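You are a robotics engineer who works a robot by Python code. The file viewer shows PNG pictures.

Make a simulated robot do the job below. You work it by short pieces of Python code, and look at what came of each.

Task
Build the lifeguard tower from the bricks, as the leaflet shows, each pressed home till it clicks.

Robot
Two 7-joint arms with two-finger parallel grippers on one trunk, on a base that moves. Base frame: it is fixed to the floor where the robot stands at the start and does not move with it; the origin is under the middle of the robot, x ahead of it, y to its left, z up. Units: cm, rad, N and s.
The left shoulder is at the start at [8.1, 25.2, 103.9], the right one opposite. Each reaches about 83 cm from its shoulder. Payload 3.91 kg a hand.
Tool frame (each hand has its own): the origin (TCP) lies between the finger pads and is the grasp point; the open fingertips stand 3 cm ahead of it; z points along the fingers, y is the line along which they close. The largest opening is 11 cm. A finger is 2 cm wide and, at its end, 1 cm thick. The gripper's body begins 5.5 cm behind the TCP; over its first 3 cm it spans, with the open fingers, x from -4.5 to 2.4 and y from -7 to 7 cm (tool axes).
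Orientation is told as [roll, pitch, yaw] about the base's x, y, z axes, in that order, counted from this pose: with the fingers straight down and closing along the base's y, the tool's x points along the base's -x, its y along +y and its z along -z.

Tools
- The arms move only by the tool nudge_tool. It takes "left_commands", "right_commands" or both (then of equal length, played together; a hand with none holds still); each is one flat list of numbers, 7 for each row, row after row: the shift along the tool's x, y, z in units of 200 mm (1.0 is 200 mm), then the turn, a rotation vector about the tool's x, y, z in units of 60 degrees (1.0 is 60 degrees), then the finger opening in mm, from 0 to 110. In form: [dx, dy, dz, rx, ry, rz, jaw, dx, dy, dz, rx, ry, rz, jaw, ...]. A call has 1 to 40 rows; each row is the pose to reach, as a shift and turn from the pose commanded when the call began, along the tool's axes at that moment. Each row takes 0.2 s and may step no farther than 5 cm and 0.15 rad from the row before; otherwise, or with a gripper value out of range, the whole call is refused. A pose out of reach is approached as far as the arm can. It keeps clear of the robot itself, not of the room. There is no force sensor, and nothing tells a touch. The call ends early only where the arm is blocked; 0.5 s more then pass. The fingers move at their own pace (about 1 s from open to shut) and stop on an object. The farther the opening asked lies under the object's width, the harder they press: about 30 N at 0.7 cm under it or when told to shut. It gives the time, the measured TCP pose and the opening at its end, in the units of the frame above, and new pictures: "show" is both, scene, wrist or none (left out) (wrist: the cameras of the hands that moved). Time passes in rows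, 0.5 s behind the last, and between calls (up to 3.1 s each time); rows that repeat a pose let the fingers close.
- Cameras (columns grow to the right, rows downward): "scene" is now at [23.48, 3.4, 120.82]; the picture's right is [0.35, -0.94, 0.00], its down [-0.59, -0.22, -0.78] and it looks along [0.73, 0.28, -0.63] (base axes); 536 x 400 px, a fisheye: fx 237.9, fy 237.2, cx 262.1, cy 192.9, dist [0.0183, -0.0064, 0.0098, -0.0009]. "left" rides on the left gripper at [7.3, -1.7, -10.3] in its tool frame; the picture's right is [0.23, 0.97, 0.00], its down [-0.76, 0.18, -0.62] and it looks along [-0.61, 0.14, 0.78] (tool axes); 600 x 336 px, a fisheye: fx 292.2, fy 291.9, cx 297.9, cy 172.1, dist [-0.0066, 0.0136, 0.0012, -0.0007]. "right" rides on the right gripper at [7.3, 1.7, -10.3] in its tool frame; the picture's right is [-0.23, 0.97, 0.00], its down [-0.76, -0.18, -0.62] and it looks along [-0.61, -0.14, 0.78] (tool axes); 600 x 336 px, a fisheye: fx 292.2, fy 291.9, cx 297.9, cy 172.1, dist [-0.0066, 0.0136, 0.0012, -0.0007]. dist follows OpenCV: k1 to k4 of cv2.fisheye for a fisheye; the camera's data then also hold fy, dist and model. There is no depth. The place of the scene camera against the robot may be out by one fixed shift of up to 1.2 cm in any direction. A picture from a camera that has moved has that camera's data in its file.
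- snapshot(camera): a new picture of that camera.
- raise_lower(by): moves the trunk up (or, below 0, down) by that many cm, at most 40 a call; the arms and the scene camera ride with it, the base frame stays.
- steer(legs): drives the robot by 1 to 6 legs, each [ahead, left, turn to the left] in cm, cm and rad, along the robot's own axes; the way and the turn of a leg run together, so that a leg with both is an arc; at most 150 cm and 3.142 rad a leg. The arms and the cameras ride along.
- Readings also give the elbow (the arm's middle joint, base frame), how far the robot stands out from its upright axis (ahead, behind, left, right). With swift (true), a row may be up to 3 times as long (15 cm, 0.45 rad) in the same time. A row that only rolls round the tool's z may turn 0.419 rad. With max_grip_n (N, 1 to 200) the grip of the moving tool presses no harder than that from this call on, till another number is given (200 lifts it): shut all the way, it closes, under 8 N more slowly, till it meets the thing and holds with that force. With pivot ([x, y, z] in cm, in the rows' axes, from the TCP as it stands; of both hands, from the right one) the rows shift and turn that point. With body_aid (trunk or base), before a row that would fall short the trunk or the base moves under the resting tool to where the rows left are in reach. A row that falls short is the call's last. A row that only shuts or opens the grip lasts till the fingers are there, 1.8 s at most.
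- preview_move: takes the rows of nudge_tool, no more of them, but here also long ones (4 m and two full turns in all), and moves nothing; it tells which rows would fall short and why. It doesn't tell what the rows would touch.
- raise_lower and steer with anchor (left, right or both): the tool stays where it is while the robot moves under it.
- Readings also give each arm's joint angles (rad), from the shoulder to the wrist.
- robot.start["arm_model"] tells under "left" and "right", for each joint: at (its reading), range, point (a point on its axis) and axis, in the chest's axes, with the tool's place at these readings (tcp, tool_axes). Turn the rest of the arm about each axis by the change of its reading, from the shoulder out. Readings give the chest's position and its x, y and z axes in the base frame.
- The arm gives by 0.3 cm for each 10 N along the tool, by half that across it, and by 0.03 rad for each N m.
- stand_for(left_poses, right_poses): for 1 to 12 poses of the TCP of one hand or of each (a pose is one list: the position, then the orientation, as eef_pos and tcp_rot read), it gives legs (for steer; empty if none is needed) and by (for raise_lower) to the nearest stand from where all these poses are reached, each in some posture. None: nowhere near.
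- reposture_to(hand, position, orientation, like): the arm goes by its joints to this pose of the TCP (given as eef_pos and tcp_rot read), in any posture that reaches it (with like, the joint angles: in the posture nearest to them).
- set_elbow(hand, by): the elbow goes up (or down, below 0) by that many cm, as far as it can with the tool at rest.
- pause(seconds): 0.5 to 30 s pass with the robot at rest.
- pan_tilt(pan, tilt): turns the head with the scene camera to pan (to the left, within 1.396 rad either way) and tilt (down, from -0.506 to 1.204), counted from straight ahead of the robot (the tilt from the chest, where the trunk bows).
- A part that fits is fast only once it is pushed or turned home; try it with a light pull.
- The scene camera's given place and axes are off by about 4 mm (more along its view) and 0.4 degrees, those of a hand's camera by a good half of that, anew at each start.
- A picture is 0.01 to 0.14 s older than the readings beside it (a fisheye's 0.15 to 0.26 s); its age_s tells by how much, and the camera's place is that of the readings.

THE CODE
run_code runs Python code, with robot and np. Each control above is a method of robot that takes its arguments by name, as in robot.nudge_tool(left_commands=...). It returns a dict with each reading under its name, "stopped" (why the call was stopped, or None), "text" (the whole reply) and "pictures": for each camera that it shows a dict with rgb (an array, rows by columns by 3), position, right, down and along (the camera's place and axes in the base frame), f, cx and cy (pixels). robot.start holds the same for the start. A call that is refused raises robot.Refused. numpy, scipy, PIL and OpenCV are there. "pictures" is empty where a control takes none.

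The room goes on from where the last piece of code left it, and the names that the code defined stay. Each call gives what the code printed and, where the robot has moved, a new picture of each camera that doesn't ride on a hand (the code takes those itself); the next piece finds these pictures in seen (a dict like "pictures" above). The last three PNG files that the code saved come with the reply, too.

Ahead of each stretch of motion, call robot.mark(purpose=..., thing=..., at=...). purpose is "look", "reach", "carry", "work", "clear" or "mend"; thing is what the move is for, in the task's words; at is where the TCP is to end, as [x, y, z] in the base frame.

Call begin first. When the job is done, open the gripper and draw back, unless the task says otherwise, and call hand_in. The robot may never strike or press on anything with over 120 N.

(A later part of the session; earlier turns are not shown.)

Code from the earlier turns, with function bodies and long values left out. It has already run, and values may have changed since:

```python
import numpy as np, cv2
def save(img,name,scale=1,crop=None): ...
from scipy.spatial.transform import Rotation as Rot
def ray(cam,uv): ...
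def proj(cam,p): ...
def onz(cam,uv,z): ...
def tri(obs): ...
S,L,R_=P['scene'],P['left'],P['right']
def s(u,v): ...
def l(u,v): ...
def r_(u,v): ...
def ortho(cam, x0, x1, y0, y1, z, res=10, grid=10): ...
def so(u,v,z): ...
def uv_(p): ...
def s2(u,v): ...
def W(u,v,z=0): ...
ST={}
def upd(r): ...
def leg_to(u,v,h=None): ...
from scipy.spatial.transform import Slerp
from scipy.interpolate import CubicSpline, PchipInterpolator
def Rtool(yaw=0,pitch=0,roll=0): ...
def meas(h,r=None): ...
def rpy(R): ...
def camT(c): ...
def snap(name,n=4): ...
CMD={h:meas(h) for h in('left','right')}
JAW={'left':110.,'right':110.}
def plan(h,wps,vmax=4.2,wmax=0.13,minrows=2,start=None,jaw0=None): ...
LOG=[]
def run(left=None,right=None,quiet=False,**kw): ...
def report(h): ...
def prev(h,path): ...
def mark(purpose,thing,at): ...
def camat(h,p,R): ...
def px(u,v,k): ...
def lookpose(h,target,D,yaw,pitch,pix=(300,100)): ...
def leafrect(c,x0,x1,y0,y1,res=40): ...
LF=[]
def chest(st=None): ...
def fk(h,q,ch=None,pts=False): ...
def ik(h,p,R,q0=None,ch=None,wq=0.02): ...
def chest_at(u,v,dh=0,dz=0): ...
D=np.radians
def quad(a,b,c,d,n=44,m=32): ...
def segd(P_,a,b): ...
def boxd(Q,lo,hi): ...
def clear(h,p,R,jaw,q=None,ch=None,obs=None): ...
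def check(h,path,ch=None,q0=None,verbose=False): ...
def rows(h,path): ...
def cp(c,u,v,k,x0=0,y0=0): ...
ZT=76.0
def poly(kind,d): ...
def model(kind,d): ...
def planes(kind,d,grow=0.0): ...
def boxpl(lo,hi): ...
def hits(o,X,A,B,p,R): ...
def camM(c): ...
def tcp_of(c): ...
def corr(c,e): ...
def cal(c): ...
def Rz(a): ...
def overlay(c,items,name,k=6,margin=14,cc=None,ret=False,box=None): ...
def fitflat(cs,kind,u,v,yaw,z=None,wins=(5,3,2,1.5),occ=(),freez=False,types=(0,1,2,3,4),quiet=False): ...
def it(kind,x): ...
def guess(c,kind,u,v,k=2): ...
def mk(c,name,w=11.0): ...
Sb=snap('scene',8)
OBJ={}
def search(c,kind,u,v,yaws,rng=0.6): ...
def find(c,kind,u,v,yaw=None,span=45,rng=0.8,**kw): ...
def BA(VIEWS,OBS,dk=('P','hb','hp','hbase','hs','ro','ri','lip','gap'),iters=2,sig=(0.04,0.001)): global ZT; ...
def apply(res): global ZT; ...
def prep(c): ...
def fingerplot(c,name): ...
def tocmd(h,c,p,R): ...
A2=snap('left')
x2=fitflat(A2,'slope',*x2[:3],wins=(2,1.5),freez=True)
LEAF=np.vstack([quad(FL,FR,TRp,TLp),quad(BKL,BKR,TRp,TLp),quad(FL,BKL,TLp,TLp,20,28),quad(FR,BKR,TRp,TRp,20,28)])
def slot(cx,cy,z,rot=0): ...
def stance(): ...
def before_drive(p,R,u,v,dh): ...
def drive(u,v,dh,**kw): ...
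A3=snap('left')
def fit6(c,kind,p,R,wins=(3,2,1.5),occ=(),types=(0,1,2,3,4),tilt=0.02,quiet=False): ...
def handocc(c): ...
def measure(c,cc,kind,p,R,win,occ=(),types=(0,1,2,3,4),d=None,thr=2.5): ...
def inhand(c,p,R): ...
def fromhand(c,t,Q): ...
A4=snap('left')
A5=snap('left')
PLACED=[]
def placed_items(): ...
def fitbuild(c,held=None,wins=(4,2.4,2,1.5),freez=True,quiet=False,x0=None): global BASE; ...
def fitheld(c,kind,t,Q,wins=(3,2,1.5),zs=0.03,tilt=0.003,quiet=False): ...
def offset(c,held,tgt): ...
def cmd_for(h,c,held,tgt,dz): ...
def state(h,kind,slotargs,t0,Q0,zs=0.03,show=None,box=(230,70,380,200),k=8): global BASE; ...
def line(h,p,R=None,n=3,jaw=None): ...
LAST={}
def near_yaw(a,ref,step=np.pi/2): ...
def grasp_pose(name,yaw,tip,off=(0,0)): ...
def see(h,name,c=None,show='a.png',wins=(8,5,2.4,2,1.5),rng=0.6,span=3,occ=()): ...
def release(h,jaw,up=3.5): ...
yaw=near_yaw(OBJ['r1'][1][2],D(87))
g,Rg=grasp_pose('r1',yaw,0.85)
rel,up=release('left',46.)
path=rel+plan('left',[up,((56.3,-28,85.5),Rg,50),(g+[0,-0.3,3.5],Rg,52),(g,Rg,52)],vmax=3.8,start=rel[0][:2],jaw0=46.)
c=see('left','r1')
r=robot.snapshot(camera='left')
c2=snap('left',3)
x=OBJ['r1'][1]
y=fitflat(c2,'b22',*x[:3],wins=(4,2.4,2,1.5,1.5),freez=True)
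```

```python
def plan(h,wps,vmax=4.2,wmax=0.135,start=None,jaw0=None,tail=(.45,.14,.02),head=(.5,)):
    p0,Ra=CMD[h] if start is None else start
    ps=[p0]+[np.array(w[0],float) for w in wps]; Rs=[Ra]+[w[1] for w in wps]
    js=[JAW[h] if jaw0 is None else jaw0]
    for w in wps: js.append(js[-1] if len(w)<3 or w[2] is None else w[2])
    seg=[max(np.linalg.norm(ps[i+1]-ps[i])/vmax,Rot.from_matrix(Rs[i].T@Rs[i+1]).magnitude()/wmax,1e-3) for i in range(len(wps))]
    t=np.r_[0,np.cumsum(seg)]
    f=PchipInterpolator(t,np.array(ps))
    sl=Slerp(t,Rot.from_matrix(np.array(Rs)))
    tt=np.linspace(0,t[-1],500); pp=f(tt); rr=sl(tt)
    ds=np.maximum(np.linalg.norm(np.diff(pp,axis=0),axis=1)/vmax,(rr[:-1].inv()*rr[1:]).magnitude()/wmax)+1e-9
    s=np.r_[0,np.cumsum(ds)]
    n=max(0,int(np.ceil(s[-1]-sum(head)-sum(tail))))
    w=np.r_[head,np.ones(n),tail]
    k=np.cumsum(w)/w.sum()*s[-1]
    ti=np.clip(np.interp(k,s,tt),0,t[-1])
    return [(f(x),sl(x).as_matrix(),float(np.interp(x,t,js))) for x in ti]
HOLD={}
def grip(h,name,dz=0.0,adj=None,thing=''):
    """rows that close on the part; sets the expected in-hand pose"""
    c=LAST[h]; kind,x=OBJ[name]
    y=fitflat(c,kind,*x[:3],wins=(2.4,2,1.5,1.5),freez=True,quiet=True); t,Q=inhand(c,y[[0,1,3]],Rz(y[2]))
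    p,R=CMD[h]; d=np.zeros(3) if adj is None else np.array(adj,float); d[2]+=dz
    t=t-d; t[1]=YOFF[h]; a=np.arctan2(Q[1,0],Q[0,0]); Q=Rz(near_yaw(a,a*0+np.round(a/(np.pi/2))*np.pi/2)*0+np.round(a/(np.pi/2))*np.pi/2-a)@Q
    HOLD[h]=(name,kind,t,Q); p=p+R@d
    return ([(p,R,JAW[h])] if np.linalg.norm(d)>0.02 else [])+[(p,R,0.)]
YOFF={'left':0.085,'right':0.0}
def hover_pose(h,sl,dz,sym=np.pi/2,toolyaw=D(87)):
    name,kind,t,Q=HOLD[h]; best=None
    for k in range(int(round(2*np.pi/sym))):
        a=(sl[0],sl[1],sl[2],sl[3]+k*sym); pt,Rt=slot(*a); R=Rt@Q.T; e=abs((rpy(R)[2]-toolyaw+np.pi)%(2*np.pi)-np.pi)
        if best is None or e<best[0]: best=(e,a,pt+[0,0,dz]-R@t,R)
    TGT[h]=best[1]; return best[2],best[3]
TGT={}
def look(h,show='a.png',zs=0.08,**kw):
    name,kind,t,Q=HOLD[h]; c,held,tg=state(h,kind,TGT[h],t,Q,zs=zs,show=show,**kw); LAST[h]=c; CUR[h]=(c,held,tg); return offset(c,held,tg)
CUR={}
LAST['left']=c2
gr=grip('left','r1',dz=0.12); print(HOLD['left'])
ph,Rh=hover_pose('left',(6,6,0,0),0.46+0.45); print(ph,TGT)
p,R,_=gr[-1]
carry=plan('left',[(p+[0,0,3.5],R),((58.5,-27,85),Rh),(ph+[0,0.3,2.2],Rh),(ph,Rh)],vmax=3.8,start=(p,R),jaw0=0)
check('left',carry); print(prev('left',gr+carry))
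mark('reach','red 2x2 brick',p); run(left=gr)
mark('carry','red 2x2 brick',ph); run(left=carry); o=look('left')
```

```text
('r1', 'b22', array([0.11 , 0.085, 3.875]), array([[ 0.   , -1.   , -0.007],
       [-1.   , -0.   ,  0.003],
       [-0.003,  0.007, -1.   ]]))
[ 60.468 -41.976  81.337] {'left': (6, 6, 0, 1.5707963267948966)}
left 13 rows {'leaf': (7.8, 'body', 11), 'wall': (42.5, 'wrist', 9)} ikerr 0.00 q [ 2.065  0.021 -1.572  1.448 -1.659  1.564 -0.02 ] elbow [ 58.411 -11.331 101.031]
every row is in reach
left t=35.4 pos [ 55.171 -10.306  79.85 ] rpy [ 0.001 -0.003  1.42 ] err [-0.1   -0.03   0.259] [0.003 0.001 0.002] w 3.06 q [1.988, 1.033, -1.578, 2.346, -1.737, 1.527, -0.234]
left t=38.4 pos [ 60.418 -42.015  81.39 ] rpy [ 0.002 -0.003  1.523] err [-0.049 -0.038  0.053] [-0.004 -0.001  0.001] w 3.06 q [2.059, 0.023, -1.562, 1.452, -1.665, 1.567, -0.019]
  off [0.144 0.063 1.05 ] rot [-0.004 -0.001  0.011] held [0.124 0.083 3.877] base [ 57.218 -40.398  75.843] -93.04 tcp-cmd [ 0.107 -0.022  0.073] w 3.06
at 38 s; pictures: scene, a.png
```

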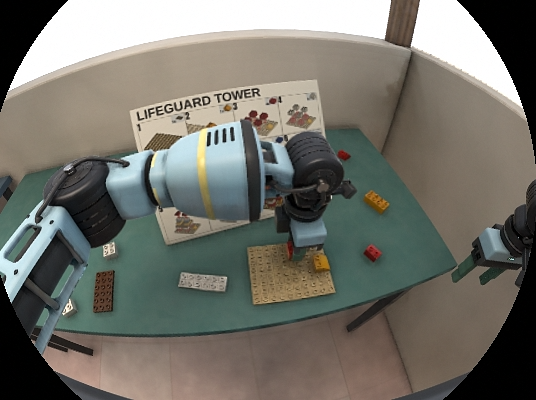

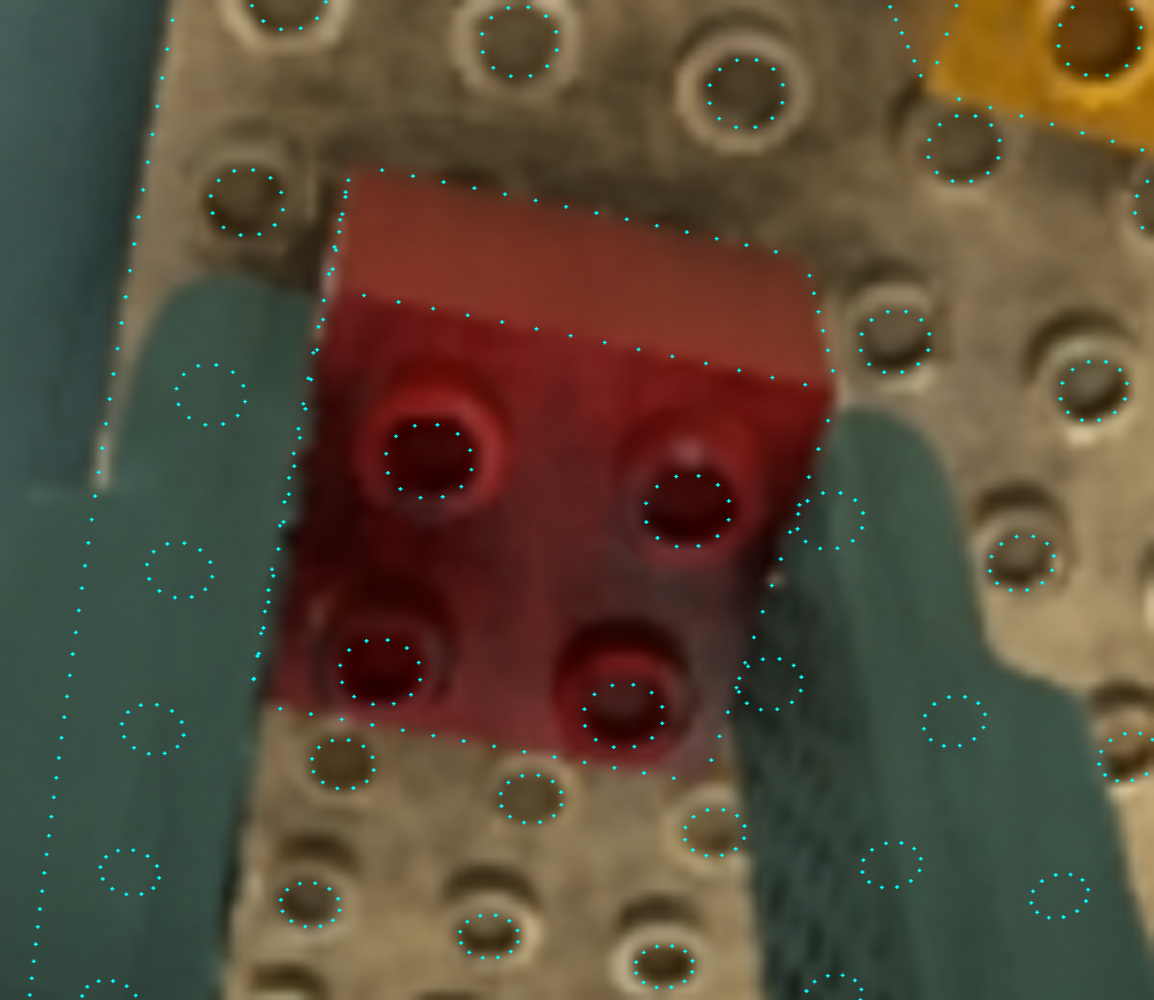

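```python
def aligned(h,dz):
    c,held,(pt,Rt)=CUR[h]; p,R=fromhand(c,*held); pa,Ra=tcp_of(c); pc,Rc=CUR[h+'cmd']
    dy=Rot.from_matrix(Rt@R.T).as_rotvec()[2]; Q=Rz(dy)
    pn=pt+[0,0,dz]-Q@(p-pa)
    return pc+(pn-pa),Q@Rc
def look(h,show='a.png',zs=0.08,**kw):
    name,kind,t,Q=HOLD[h]; c,held,tg=state(h,kind,TGT[h],t,Q,zs=zs,show=show,**kw); LAST[h]=c; CUR[h]=(c,held,tg); CUR[h+'cmd']=CMD[h]; return offset(c,held,tg)
CUR['leftcmd']=CMD['left']
SEAT={}
def press(h,thing,depth=0.9):
    p,R=aligned(h,0); SEAT[h]=(p,R); z=np.array([0,0,1.])
    hs=[0.62,0.42,0.1]+list(np.arange(-0.3,-depth+0.1,-0.4))+[-depth,-depth-0.02]
    mark('work',thing,p); run(**{h:[(p+z*d,R,0.) for d in hs]}); return look(h,zs=0.15)
def pull(h,amount=0.2,show=None):
    p,R=SEAT[h]; c,held,tg=CUR[h]; slip=HOLD[h][2][2]-held[0][2]
    q=np.array([CMD[h][0][0],CMD[h][0][1],p[2]-max(slip,0)+amount]); p0,R=CMD[h]
    run(**{h:[(p0+(q-p0)*s,R,0.) for s in(0.6,0.97,1)]}); return look(h,show=show,zs=0.15)
o=press('left','red 2x2 brick')
if abs(o[0][2])<0.08: o=pull('left')
```

```text
left t=40.0 pos [ 60.305 -42.02   80.22 ] rpy [ 0.001 -0.002  1.513] err [-0.017  0.013  0.854] [-0.005 -0.001  0.002] w 3.06 q [2.042, 0.021, -1.574, 1.449, -1.679, 1.553, -0.031]
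  off [ 0.006  0.036 -0.043] rot [-0.002 -0.001 -0.001] held [0.128 0.086 3.879] base [ 57.243 -40.283  75.807] -92.83 tcp-cmd [0.144 0.135 0.917] w 3.06
left t=40.8 pos [ 60.291 -42.022  80.26 ] rpy [ 0.001 -0.004  1.515] err [-0.031  0.01  -0.226] [-0.003 -0.002  0.004] w 3.06 q [2.049, 0.023, -1.592, 1.452, -1.67, 1.539, -0.024]
  off [ 0.011  0.027 -0.024] rot [-0.001 -0.003 -0.001] held [0.135 0.08  3.871] base [ 57.243 -40.286  75.833] -92.78 tcp-cmd [ 0.14   0.129 -0.166] w 3.06
at 41 s; pictures: scene, a.png
```

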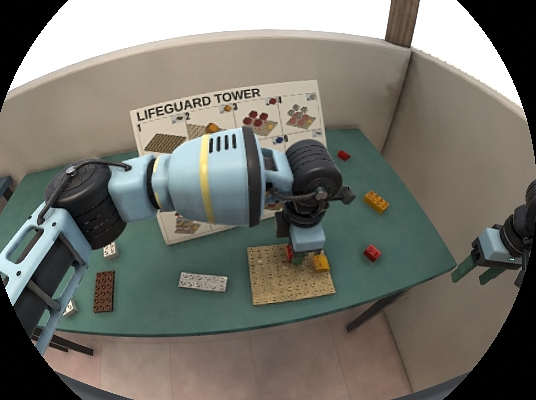

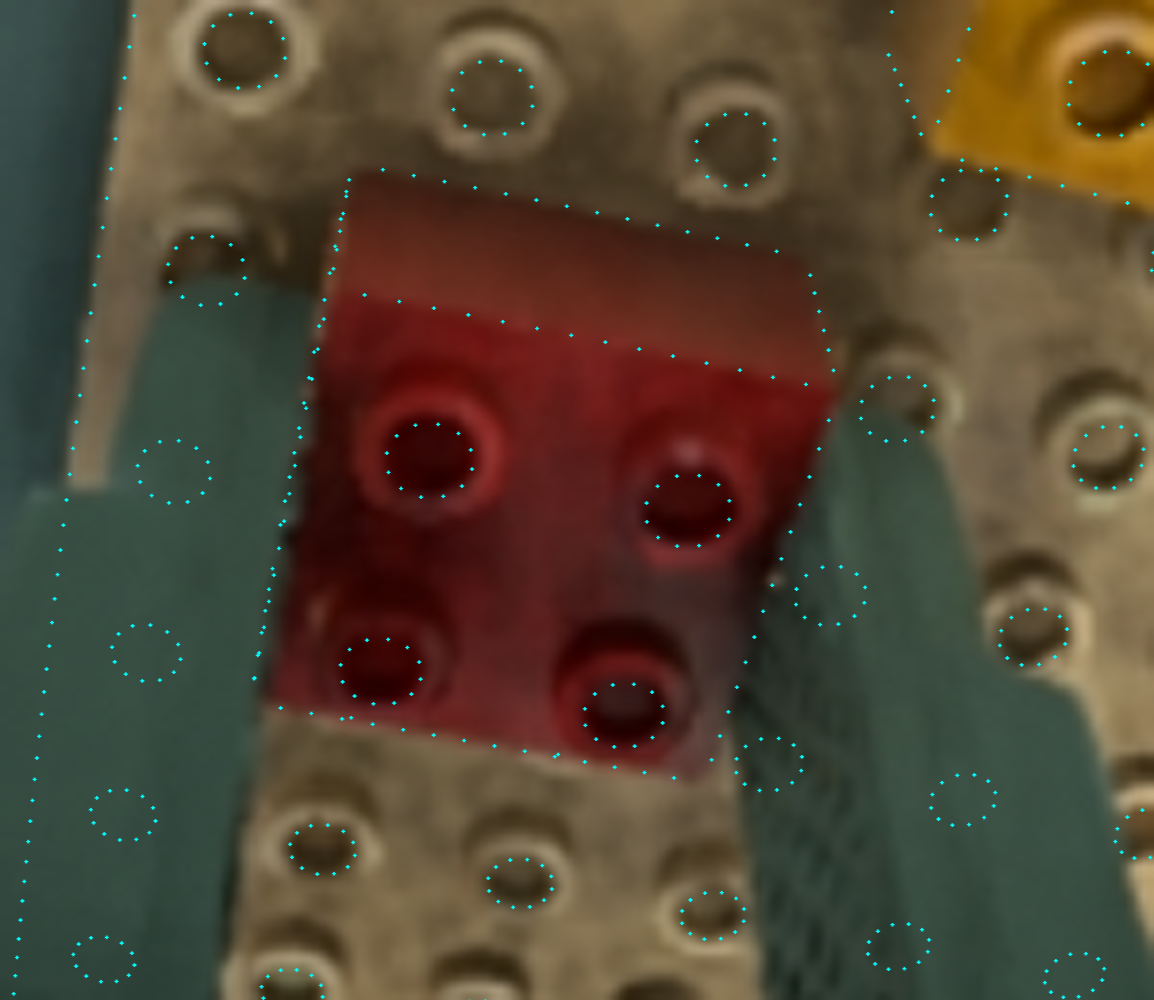

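```python
def done(h):
    name,kind,t,Q=HOLD[h]; PLACED.append((name,kind)+tuple(TGT[h]))
done('left')
c=LAST['left']; save(c['rgb'],'a.png',2); save(A4['rgb'],'b.png',2)
u0,v0,h0=stance()
def rob(p): return Rz(-h0)@(np.array(p)-[u0,v0,0])
cc=cal(A5)
for n,(u,v) in dict(legtip=(925,150),legtip2=(850,320),torso1=(1010,585),torso2=(1100,490),torso3=(1195,400),t4=(1030,660)).items():
    print(n,[rob(onz(cc,px(u,v,2),z)).round(0) for z in(10,20,40,60,75)])
```

```text
legtip [array([ -9., -13.,  10.]), array([ -2., -14.,  20.]), array([ 12., -15.,  40.]), array([ 26., -16.,  60.]), array([ 36., -17.,  75.])]
legtip2 [array([-16.,  21.,  10.]), array([-8., 17., 20.]), array([ 7.,  7., 40.]), array([23., -3., 60.]), array([ 35., -10.,  75.])]
torso1 [array([-176.,  102.,   10.]), array([-148.,   87.,   20.]), array([-94.,  58.,  40.]), array([-40.,  29.,  60.]), array([ 1.,  7., 75.])]
torso2 [array([-158.,   42.,   10.]), array([-133.,   35.,   20.]), array([-83.,  20.,  40.]), array([-33.,   6.,  60.]), array([ 4., -5., 75.])]
torso3 [array([-162.,   -3.,   10.]), array([-137.,   -5.,   20.]), array([-86.,  -9.,  40.]), array([-35., -12.,  60.]), array([  4., -15.,  75.])]
t4 [array([-326.,  188.,   10.]), array([-280.,  163.,   20.]), array([-190.,  113.,   40.]), array([-99.,  63.,  60.]), array([-31.,  26.,  75.])]
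at 41 s; pictures: a.png, b.png
```

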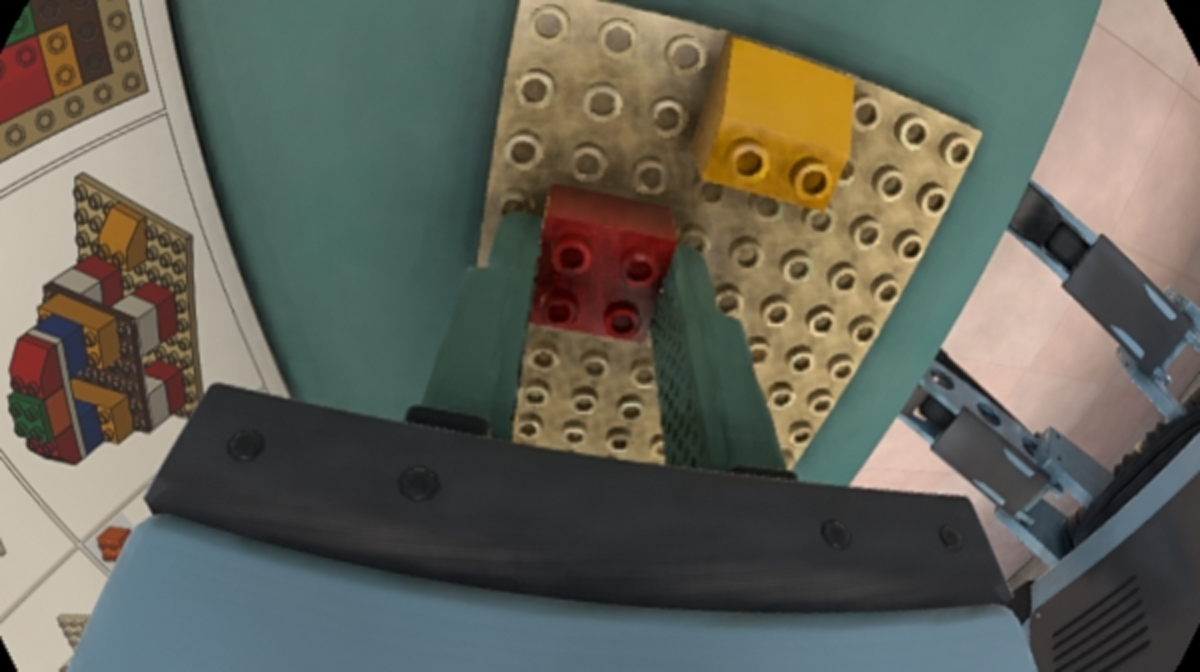

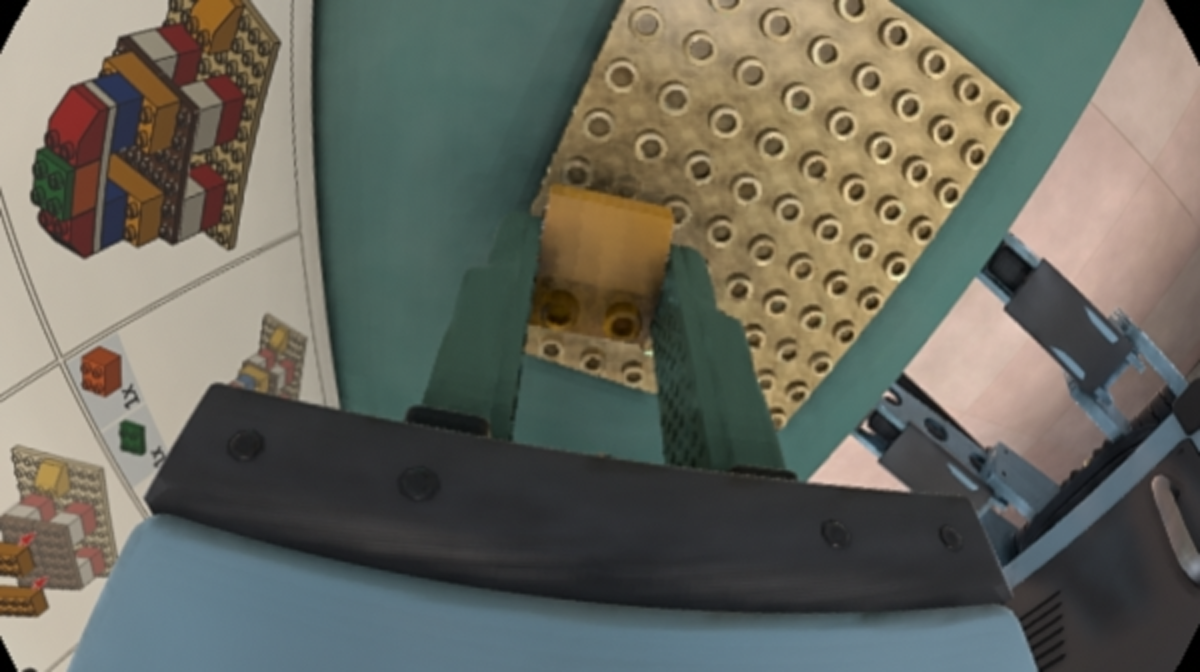

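```python
Sc=snap('scene',4); save(Sc['rgb'],'a.png',2.5)
St=mk(S,'scene')
print('corner top',tri([(cal(St),px(993,168,2.5)),(cal(Sc),(413,47)),(cal(LF[2]),(599-px(1178,66,2)[0],335-px(1178,66,2)[1]))]))
print('table back right',tri([(cal(St),px(897,335,2.5)),(cal(LF[2]),(599-px(1048,421,2)[0],335-px(1048,421,2)[1])),(cal(LF[3]),(599-px(1013,314,2)[0],335-px(1013,314,2)[1]))]))
print('table back left',onz(cal(LF[1]),(599-px(75,460,2)[0],335-px(75,460,2)[1]),ZT))
# wall top edge: intersect with u=const
for c,pts in((Sb,[(240,135),(450,90),(660,74),(870,88),(990,112)]),):
    for u,v in pts:
        d=ray(cal(c),px(u,v,2.5))[0]; o=cal(c)['position']; print([ (o+d*(uu-o[0])/d[0]).round(1) for uu in(108,112)])
save(LF[2]['rgb'][::-1,::-1].copy(),'b.png',5,(430,0,600,336))
```

```text
corner top (array([ 113.987, -103.9  ,  110.404]), [array([ 0.7, -0.5]), array([-0.2,  1.2]), array([1.5, 0.8])])
table back right (array([108.656, -82.405,  75.74 ]), [array([ 0.6, -0.1]), array([ 1.8, -0.4]), array([-0.3, -0. ])])
table back left [108.503  60.547  75.861]
[array([108. ,  24.5, 112.3]), array([112. ,  27.5, 111.9])]
[array([108. ,  -4.5, 112.4]), array([112. ,  -3.1, 111.9])]
[array([108. , -27.5, 112.5]), array([112. , -27.5, 112.1])]
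[array([108. , -50.6, 112.7]), array([112. , -51.9, 112.2])]
[array([108. , -65.9, 112.4]), array([112. , -68.2, 112. ])]
at 41 s; pictures: a.png, b.png
```

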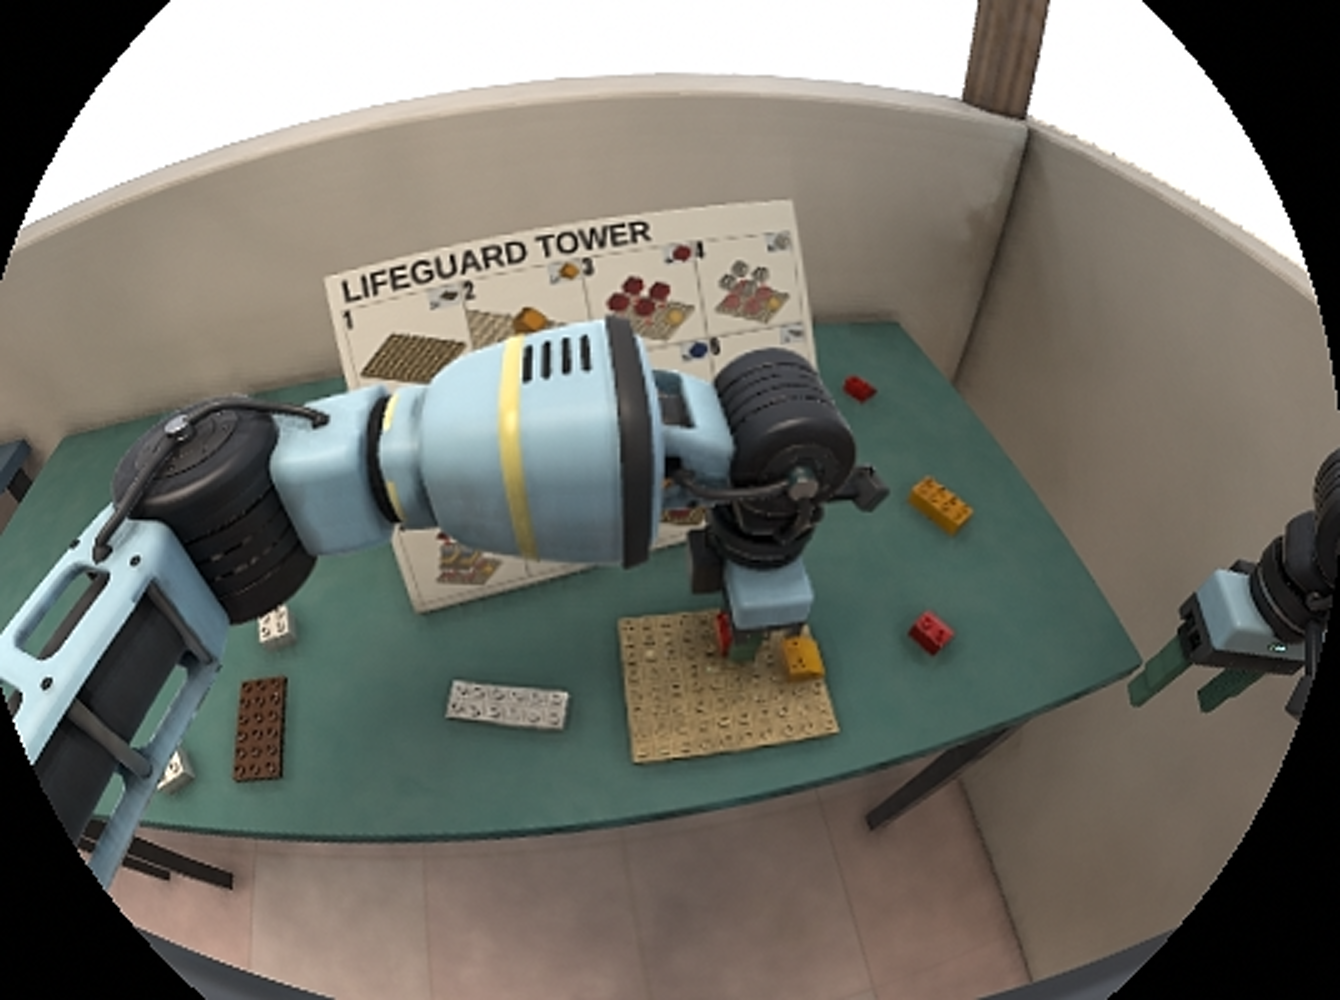

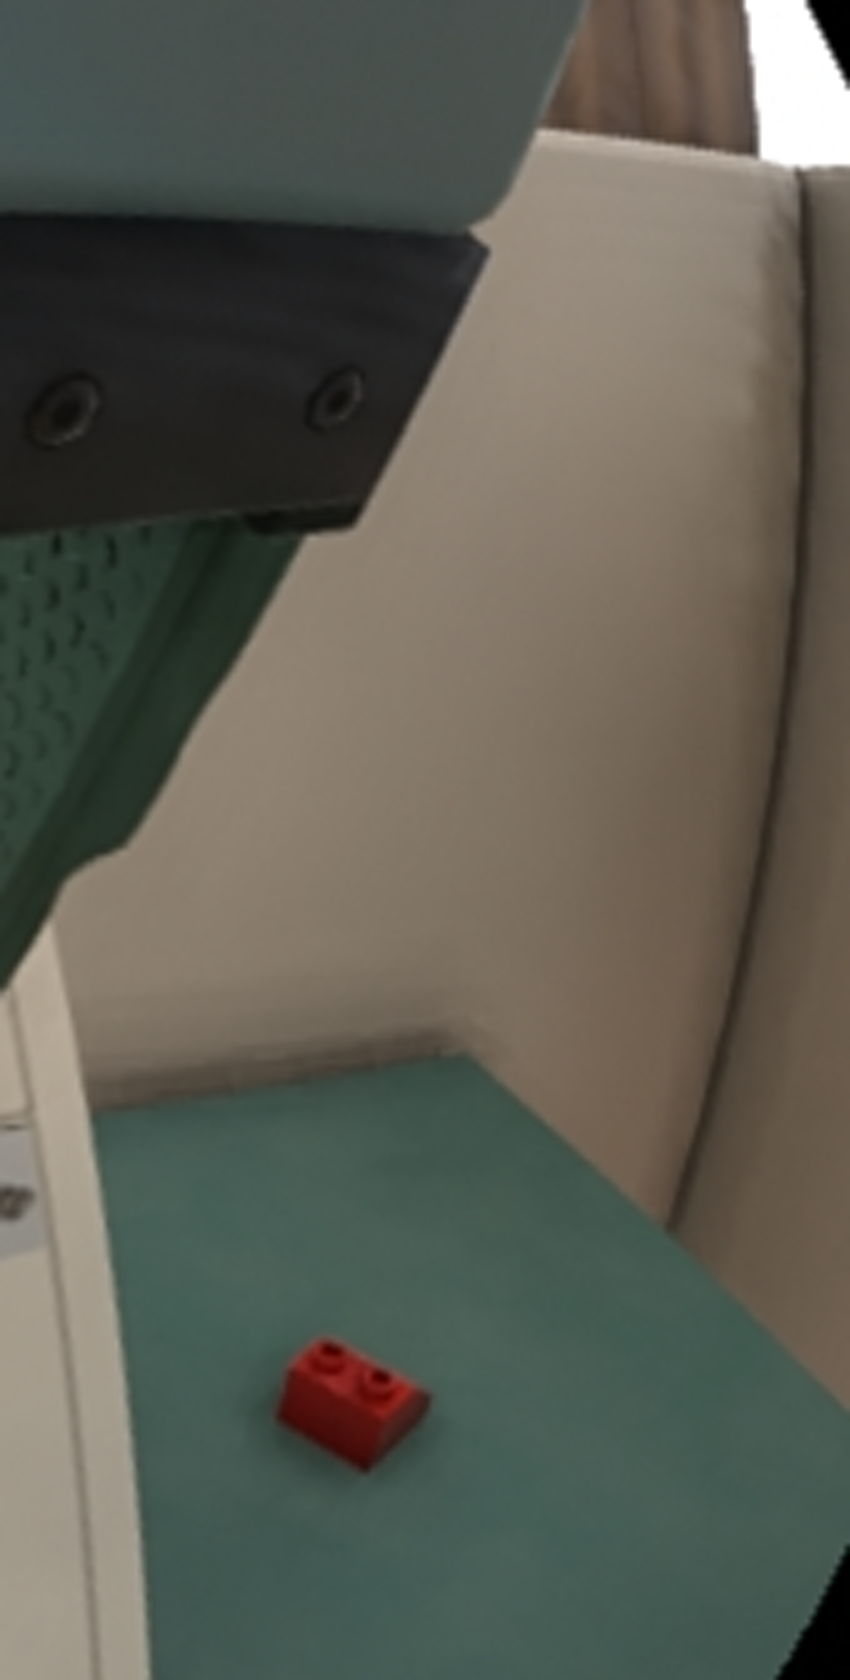

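```python
WALL=np.vstack([quad(np.array([110,70,74]),np.array([110,-98,74]),np.array([110,-98,112]),np.array([110,70,112]),120,25),
   quad(np.array([-30,-97,60]),np.array([110,-97,60]),np.array([110,-97,112]),np.array([-30,-97,112]),100,35)])
def clear(h,p,R,jaw,q=None,ch=None,obs=None):
    out={}; J=None if q is None else fk(h,q,ch,True)[2]
    for nm,P_ in (obs or {'leaf':LEAF,'wall':WALL}).items():
        Q=(P_-p)@R; sg=-1 if h=='left' else 1
        d={'fing':boxd(Q,[-1.2,-jaw/20-2,-5.5],[1.2,jaw/20+2,3]),'body':boxd(Q,[-4.5,-7,-10],[2.6,7,-5.5]),'cam':np.linalg.norm(Q-np.array([8,1.7*sg,-11.3]),axis=1).min()-3,
           'neck':segd(Q,np.array([0,0,-10.]),np.array([0,0,-15.]))-4.5}
        if q is not None:
            wc=p-19*R[:,2]; f=wc-J[3]; f/=np.linalg.norm(f); a=np.cross(f,R[:,2]); a/=np.linalg.norm(a)
            d['wrist']=segd(P_,wc-4*a,wc+4*a)-4.7
            d['fore']=min(segd(P_,wc-7*f,wc-15*f)-6.3,segd(P_,wc-15*f,J[3])-5); d['elbow']=np.linalg.norm(P_-J[3],axis=1).min()-7.5; d['upper']=segd(P_,J[1],J[3])-6
        else: d['wrist']=np.linalg.norm(Q-np.array([0,0,-19]),axis=1).min()-7.5
        k=min(d,key=d.get); out[nm]=(round(float(d[k]),1),k)
    return out
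qF=np.array([2.0,1.0,-1.5,1.2,-1.7,1.5,-2.5])
for F in[(28,-8,D(-35)),(30,-10,D(-30)),(30,-10,D(-45))]:
    ch=chest_at(*F); print(F[:2],np.degrees(F[2]))
    for n,p,R in[('r2',(98.7,16.7,79.7),Rtool(D(-13))),('w3',(98.5,26,79.7),Rtool(D(20))),('w4',(103.5,18.9,79.7),Rtool(D(-8),-0.26)),('leg62',(54,-42,80.4),Rtool(D(-3))),('leg26',(60.5,-35.3,80.4),Rtool(D(-3))),('r3',(96.2,-25,79.7),Rtool(D(0)))]:
        q,e=ik('left',np.array(p),R,qF if p[0]>70 else np.array([2.05,0.3,-1.55,1.6,-1.66,1.56,-1.5]),ch); print('  ',n,q,round(e,2),fk('left',q,ch,True)[2][3].round(0),clear('left',np.array(p),R,50,q,ch))
for z in(80,86,92):
    cc=camat('left',np.array([98.7,16.7,z]),Rtool(D(-13))); print(z,proj(cc,[[96,-25,77],[105,-25,77],[96,-45,77],[105,-45,77],[105,-60,77]]).round(0).tolist())
```

```text
(28, -8) -35.0
   r2 [ 1.964  1.498 -1.518  1.511 -1.577  1.431 -2.745] 0.0 [ 72.  32. 103.] {'leaf': (24.3, 'body'), 'wall': (4.6, 'wrist')}
   w3 [ 1.967  1.618 -1.551  1.396 -1.532  1.404 -2.407] 0.0 [ 69.  35. 104.] {'leaf': (30.4, 'upper'), 'wall': (4.9, 'body')}
   w4 [ 1.952  1.538 -1.534  1.48  -1.675  1.166 -2.697] 0.0 [ 71.  33. 103.] {'leaf': (26.7, 'wrist'), 'wall': (2.7, 'body')}
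   leg62 [ 2.021 -0.13  -1.57   1.521 -1.707  1.582 -0.933] 0.0 [ 71. -16.  99.] {'leaf': (0.6, 'elbow'), 'wall': (31.2, 'elbow')}
   leg26 [ 2.021  0.147 -1.564  1.775 -1.706  1.585 -0.957] 0.0 [77. -9. 99.] {'leaf': (-3.4, 'elbow'), 'wall': (25.3, 'elbow')}
   r3 [ 2.024  0.519 -1.483  1.088 -1.683  1.536 -1.965] 0.0 [ 82.   2. 100.] {'leaf': (-0.7, 'cam'), 'wall': (5.6, 'wrist')}
(30, -10) -29.999999999999996
   r2 [ 1.966  1.429 -1.506  1.535 -1.594  1.445 -2.739] 0.0 [ 72.  32. 103.] {'leaf': (24.3, 'body'), 'wall': (4.6, 'wrist')}
   w3 [ 1.963  1.55  -1.53   1.418 -1.551  1.419 -2.402] 0.0 [ 69.  35. 103.] {'leaf': (29.9, 'upper'), 'wall': (4.9, 'body')}
   w4 [ 1.949  1.469 -1.514  1.503 -1.695  1.183 -2.692] 0.0 [ 71.  33. 103.] {'leaf': (26.7, 'wrist'), 'wall': (2.7, 'body')}
   leg62 [ 2.014 -0.219 -1.58   1.535 -1.712  1.588 -0.916] 0.0 [ 72. -17.  99.] {'leaf': (0.2, 'elbow'), 'wall': (30.8, 'elbow')}
   leg26 [ 2.017  0.058 -1.573  1.79  -1.71   1.591 -0.939] 0.0 [ 78. -10.  99.] {'leaf': (-3.9, 'elbow'), 'wall': (24.9, 'elbow')}
   r3 [ 2.024  0.449 -1.488  1.127 -1.69   1.541 -1.943] 0.0 [ 82.   3. 100.] {'leaf': (-0.7, 'cam'), 'wall': (5.6, 'wrist')}
(30, -10) -45.0
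   r2 [ 1.998  1.872 -1.62   1.653 -1.54   1.366 -2.806] 0.0 [ 72.  30. 105.] {'leaf': (23.8, 'upper'), 'wall': (4.8, 'wrist')}
   w3 [ 2.029  1.969 -1.668  1.486 -1.502  1.361 -2.499] 0.0 [ 69.  32. 105.] {'leaf': (23.8, 'upper'), 'wall': (4.9, 'body')}
   w4 [ 2.026  1.905 -1.666  1.607 -1.631  1.107 -2.767] 0.0 [ 71.  31. 105.] {'leaf': (23.8, 'upper'), 'wall': (2.7, 'body')}
   leg62 [ 2.006  0.089 -1.561  1.805 -1.719  1.603 -0.696] 0.0 [ 77. -21.  99.] {'leaf': (-3.9, 'elbow'), 'wall': (25.7, 'elbow')}
   leg26 [ 2.001  0.373 -1.556  2.05  -1.72   1.6   -0.735] 0.0 [ 82. -14.  99.] {'leaf': (-7.0, 'elbow'), 'wall': (20.0, 'elbow')}
   r3 [ 1.989  0.932 -1.476  1.501 -1.668  1.523 -1.79 ] 0.0 [ 87.   4. 100.] {'leaf': (-0.7, 'cam'), 'wall': (5.3, 'wrist')}
80 [[-79.0, 130.0], [-42.0, 191.0], [-112.0, 141.0], [-84.0, 186.0], [-103.0, 184.0]]
86 [[-44.0, 103.0], [-14.0, 162.0], [-86.0, 120.0], [-62.0, 164.0], [-84.0, 165.0]]
92 [[-12.0, 82.0], [12.0, 137.0], [-61.0, 101.0], [-40.0, 144.0], [-65.0, 148.0]]
at 41 s; pictures: none, as the robot has not moved
```

```python
for F in[(17,2,D(-45)),(18,1,D(-45)),(19,1,D(-42))]:
    ch=chest_at(*F); print(F[:2],np.degrees(F[2]))
    for n,p,R in[('r2',(98.7,16.7,79.7),Rtool(D(-13))),('w3',(98.5,26,79.7),Rtool(D(20))),('w4',(103.5,18.9,79.7),Rtool(D(-8),-0.26)),('w2',(66.4,-0.3,79.7),Rtool(D(17))),('leg62',(54,-42,80.4),Rtool(D(-3))),('leg26',(60.5,-35.3,80.4),Rtool(D(-3))),('via',(62,-12,88),Rtool(D(-3))),('via2',(60,-24,88),Rtool(D(-3)))]:
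        q,e=ik('left',np.array(p),R,qF if p[0]>70 else np.array([2.05,0.3,-1.55,1.6,-1.66,1.56,-1.5]),ch); print('  ',n,q,round(e,2),fk('left',q,ch,True)[2][3].round(0),clear('left',np.array(p),R,50,q,ch))
for p,R in[((92,6,92),Rtool(D(-10),0,-0.35)),((94,10,90),Rtool(D(-10),0,-0.45))]:
    cc=camat('left',np.array(p),R); print(R[:,2],proj(cc,[[96,-25,77],[105,-25,77],[96,-45,77],[105,-45,77],[105,-60,77],[98.7,16.7,77]]).round(0).tolist())
```

```text
(17, 2) -45.0
   r2 [ 1.958  1.322 -1.474  1.041 -1.564  1.463 -2.867] 0.0 [ 70.  29. 102.] {'leaf': (24.3, 'body'), 'wall': (5.1, 'wrist')}
   w3 [ 1.942  1.444 -1.499  0.968 -1.513  1.439 -2.488] 0.0 [ 69.  32. 103.] {'leaf': (31.4, 'cam'), 'wall': (4.9, 'body')}
   w4 [ 1.934  1.362 -1.477  1.024 -1.628  1.193 -2.816] 0.0 [ 70.  30. 102.] {'leaf': (26.8, 'wrist'), 'wall': (2.7, 'body')}
   w2 [ 1.989  1.371 -1.582  2.355 -1.72   1.469 -1.068] 0.0 [ 70.  30. 102.] {'leaf': (7.5, 'body'), 'wall': (32.8, 'elbow')}
   leg62 [ 2.053 -0.029 -1.547  1.082 -1.676  1.546 -1.298] 0.0 [ 61. -12. 100.] {'leaf': (9.9, 'elbow'), 'wall': (41.5, 'elbow')}
   leg26 [ 2.048  0.25  -1.543  1.359 -1.675  1.549 -1.3  ] 0.0 [ 67.  -5. 100.] {'leaf': (6.3, 'elbow'), 'wall': (35.1, 'elbow')}
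   via [ 2.152  0.94  -1.458  2.215 -1.509  1.659 -1.131] 0.0 [ 74.  16. 104.] {'leaf': (8.3, 'fing'), 'wall': (28.7, 'elbow')}
   via2 [ 2.155  0.57  -1.474  1.865 -1.545  1.663 -1.113] 0.0 [ 72.   4. 104.] {'leaf': (9.1, 'fore'), 'wall': (30.2, 'elbow')}
(18, 1) -45.0
   r2 [ 1.956  1.373 -1.485  1.109 -1.557  1.454 -2.849] 0.0 [ 71.  29. 102.] {'leaf': (24.3, 'body'), 'wall': (5.0, 'wrist')}
   w3 [ 1.945  1.493 -1.516  1.028 -1.504  1.428 -2.477] 0.0 [ 69.  33. 103.] {'leaf': (31.4, 'cam'), 'wall': (4.9, 'body')}
   w4 [ 1.934  1.412 -1.492  1.09  -1.624  1.183 -2.799] 0.0 [ 70.  30. 102.] {'leaf': (26.8, 'wrist'), 'wall': (2.7, 'body')}
   w2 [ 1.986  1.403 -1.589  2.402 -1.729  1.466 -1.052] 0.0 [ 70.  30. 102.] {'leaf': (7.5, 'body'), 'wall': (32.3, 'elbow')}
   leg62 [ 2.049 -0.003 -1.548  1.164 -1.679  1.55  -1.241] 0.0 [ 63. -12. 100.] {'leaf': (8.3, 'elbow'), 'wall': (39.8, 'elbow')}
   leg26 [ 2.045  0.273 -1.543  1.43  -1.678  1.553 -1.252] 0.0 [ 69.  -6. 100.] {'leaf': (5.0, 'elbow'), 'wall': (33.7, 'elbow')}
   via [ 2.153  0.958 -1.457  2.266 -1.502  1.657 -1.098] 0.0 [ 75.  16. 104.] {'leaf': (8.3, 'fing'), 'wall': (27.8, 'elbow')}
   via2 [ 2.155  0.584 -1.473  1.92  -1.54   1.662 -1.072] 0.0 [ 73.   4. 104.] {'leaf': (8.6, 'fore'), 'wall': (29.0, 'elbow')}
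(19, 1) -42.0
   r2 [ 1.964  1.313 -1.477  1.136 -1.576  1.465 -2.814] 0.0 [ 71.  30. 102.] {'leaf': (24.3, 'body'), 'wall': (4.9, 'wrist')}
   w3 [ 1.95   1.442 -1.5    1.071 -1.529  1.439 -2.434] 0.0 [ 69.  34. 103.] {'leaf': (31.4, 'cam'), 'wall': (4.9, 'body')}
   w4 [ 1.94   1.355 -1.48   1.121 -1.657  1.199 -2.76 ] 0.0 [ 70.  31. 102.] {'leaf': (26.8, 'wrist'), 'wall': (2.7, 'body')}
   w2 [ 1.983  1.305 -1.58   2.391 -1.732  1.484 -1.019] 0.0 [ 71.  30. 102.] {'leaf': (7.5, 'body'), 'wall': (31.3, 'elbow')}
   leg62 [ 2.05  -0.101 -1.551  1.088 -1.68   1.548 -1.271] 0.0 [ 62. -12. 100.] {'leaf': (9.1, 'elbow'), 'wall': (40.7, 'elbow')}
   leg26 [ 2.046  0.181 -1.547  1.375 -1.679  1.553 -1.267] 0.0 [ 68.  -5. 100.] {'leaf': (5.4, 'elbow'), 'wall': (34.1, 'elbow')}
   via [ 2.155  0.863 -1.46   2.239 -1.505  1.657 -1.083] 0.0 [ 75.  16. 104.] {'leaf': (8.3, 'fing'), 'wall': (27.3, 'elbow')}
   via2 [ 2.156  0.495 -1.476  1.881 -1.543  1.661 -1.073] 0.0 [ 73.   4. 104.] {'leaf': (8.6, 'fore'), 'wall': (29.1, 'elbow')}
[-0.06  -0.338 -0.939] [[122.0, 80.0], [133.0, 137.0], [60.0, 76.0], [71.0, 119.0], [42.0, 111.0], [449.0, 167.0]]
[-0.076 -0.428 -0.9  ] [[116.0, 65.0], [126.0, 121.0], [67.0, 61.0], [75.0, 104.0], [52.0, 96.0], [429.0, 159.0]]
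at 41 s; pictures: none, as the robot has not moved
```

```python
F2=(17,2,D(-45))
def let_go(h,thing,jaw=44.,up=6.5):
    p,R=CMD[h]; p=p-[0,0,0.12]
    path=[(p,R,jaw)]+plan(h,[(p+[0,0,up],R,jaw)],vmax=3,start=(p,R),jaw0=jaw,tail=(.4,))
    mark('clear',thing,path[-1][0]); run(**{h:path},quiet=True)
let_go('left','red 2x2 brick')
mark('reach','red 2x2 brick at the back left',(46.8,-36.7,87))
drive(*F2); report('left'); report('right')
pl_=np.array([93,8,91.]); Rl=Rtool(D(-5),0,-0.38)
path=plan('left',[((60,-14,89),Rtool(D(25)),52),((76,6,90),Rtool(D(5)),52),(pl_,Rl,52)],vmax=4.2)
check('left',path); print(prev('left',path))
```

```text
stance 16.79766815497618 3.0361068089412053 -43.45211246938954 t 45.4 out [54.2, 31.5, 31.0, 65.4]
left t=45.4 pos [ 47.281 -35.474  86.97 ] rpy [ 0.002 -0.004  0.929] err [-0.398 -0.516  0.104] [-0.003  0.001  0.001] w 4.47 q [2.143, 0.021, -1.51, 1.461, -1.587, 1.634, -0.019]
right t=45.4 pos [ 14.14  -51.337  86.97 ] rpy [ 0.     0.001 -1.019] err [ 0.18  -0.551 -0.03 ] [0.001 0.001 0.   ] w 7.03 q [2.061, 1.613, -1.421, 2.307, -1.527, 1.613, -2.183]
left 20 rows {'leaf': (5.9, 'body', 8), 'wall': (9.4, 'wrist', 18)} ikerr 0.00 q [ 2.096  1.388 -1.368  1.351 -1.307  1.485 -2.505] elbow [ 68.668  32.725 104.458]
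every row is in reach
at 45 s; pictures: scene
```

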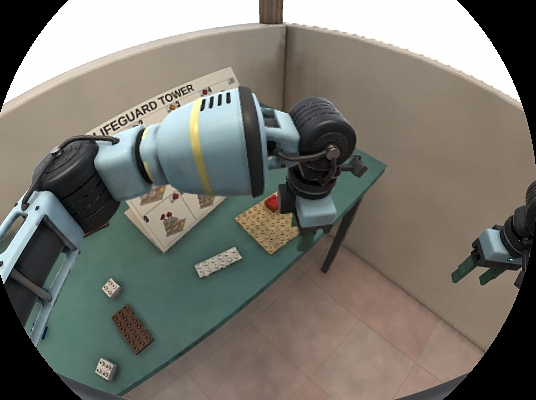

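```python
def reanchor():
    for h in CMD:
        p,R=meas(h); dy=Rot.from_matrix(R@CMD[h][1].T).as_rotvec()[2]; CMD[h]=(p-[0,0,0.08],Rz(dy)@CMD[h][1])
reanchor()
mark('reach','red 2x2 brick at the back left',pl_)
upd(robot.pan_tilt(pan=0.6,tilt=0.75))
path=plan('left',[((59,-12,89),Rtool(D(25)),52),((76,7,90),Rtool(D(5)),52),(pl_,Rl,52)],vmax=4.2)
check('left',path)
run(left=path); K1=snap('left'); save(K1['rgb'],'a.png',2); save(ortho(cal(K1),80,112,-65,32,ZT+1,13,10),'b.png')
```

```text
left 20 rows {'leaf': (7.4, 'body', 8), 'wall': (9.3, 'wrist', 19)} ikerr 0.00 q [ 2.093  1.385 -1.363  1.355 -1.309  1.485 -2.499] elbow [ 68.776  32.868 104.42 ]
left t=51.1 pos [93.031  7.96  90.86 ] rpy [-0.384  0.001 -0.083] err [ 0.031 -0.04  -0.14 ] [-0.004  0.001  0.004] w 5.27 q [1.995, 1.381, -1.258, 1.351, -1.325, 1.489, -2.498]
at 51 s; pictures: scene, a.png, b.png
```

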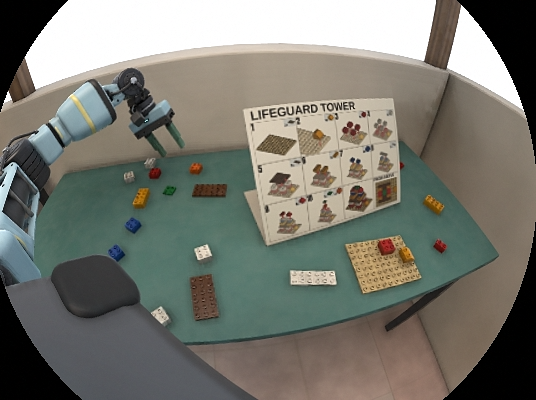

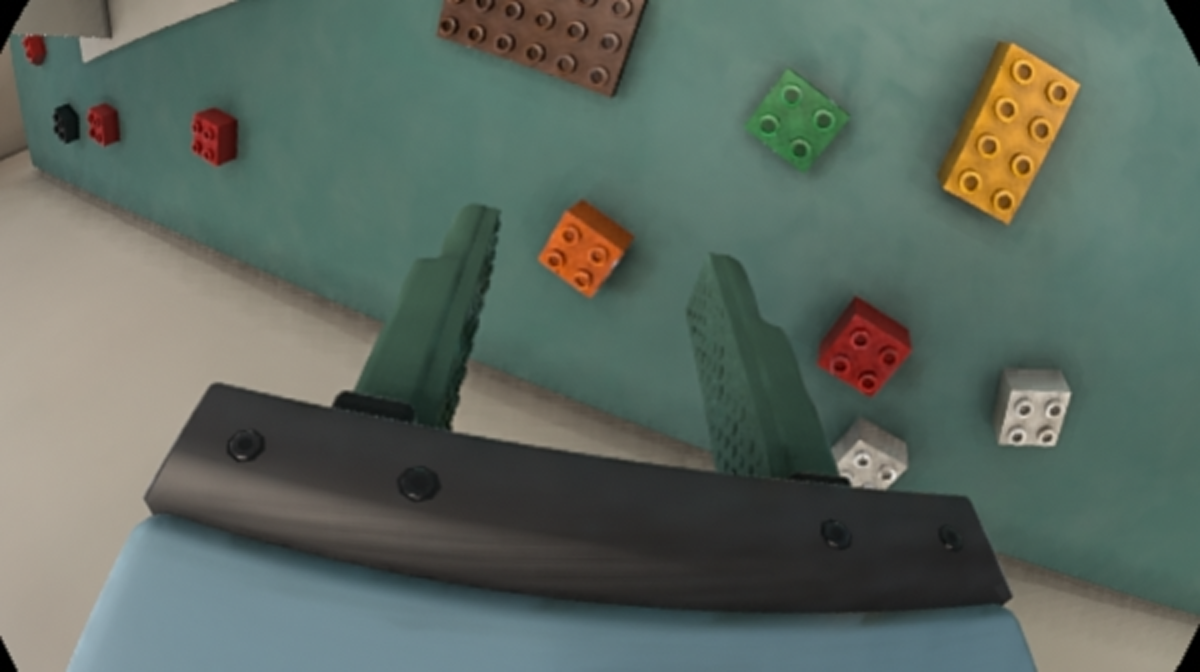

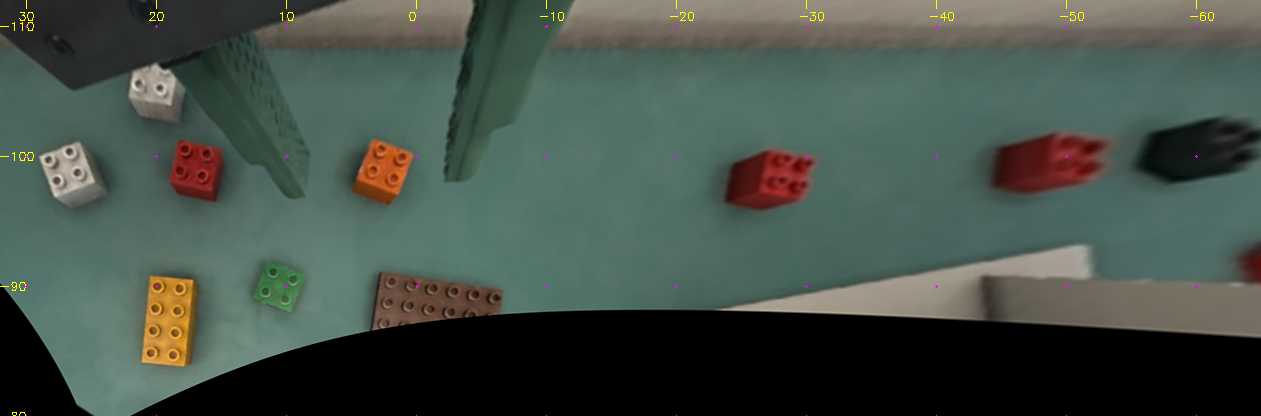

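```python
ims=[]
for n,kind,u,v,yaw,sp in[('r3','b22',98.2,-27,0,45),('r4','b22',99.5,-48,0,45),('bk','b22',100.4,-59.5,0,45),('r2','b22',98.7,16.7,-12,9),('w3','b22',98.5,26,20,9),('w4','b22',104.5,19.8,-8,15),('or','b22',98.6,2.6,-22,9),('gr','p22',90,10.6,-20,9),('y4','b24',87.4,18.9,-94,9),('br2','p36',88,-1.8,81,9)]:
    print(n,end=' '); x=find(K1,kind,u,v,yaw,sp,rng=1.2); OBJ[n]=(kind,x)
    ims.append(cv2.resize(overlay(K1,[it(kind,x)],None,14,8,ret=True),(260,280),interpolation=cv2.INTER_AREA))
save(np.vstack([np.hstack(ims[i:i+5]) for i in range(0,10,5)]),'a.png')
print([onz(cal(K1),px(u,v,2),ZT).round(1) for u,v in[(83,62),(380,322),(700,446),(1100,585),(33,166)]])
Sd=snap('scene',4); save(Sd['rgb'],'b.png',2.5)
```

```text
r3 b22 u 98.071 v -26.855 yaw -12.45 z 75.861 n 150 med 0.11
r4 b22 u 99.378 v -48.066 yaw -11.67 z 75.861 n 117 med 0.17
bk b22 u 100.430 v -59.955 yaw -23.45 z 75.861 n 106 med 0.21
r2 b22 u 98.762 v 16.801 yaw -11.78 z 75.861 n 167 med 0.16
w3 b22 u 98.479 v 26.259 yaw 21.22 z 75.861 n 160 med 0.14
w4 b22 u 105.093 v 19.860 yaw -9.96 z 75.861 n 70 med 0.18
or b22 u 98.667 v 2.711 yaw -20.72 z 75.861 n 143 med 0.14
gr p22 u 90.086 v 10.551 yaw -21.08 z 75.861 n 117 med 0.16
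y4 b24 u 87.263 v 18.837 yaw -95.65 z 75.861 n 258 med 0.22
br2 p36 u 88.161 v -1.826 yaw 81.21 z 75.861 n 244 med 0.16
[array([ 93.5, -54.1,  75.9]), array([109.4, -11.6,  75.9]), array([109.1,  11.2,  75.9]), array([109.2,  41.5,  75.9]), array([109.4, -83. ,  75.9])]
at 51 s; pictures: a.png, b.png
```

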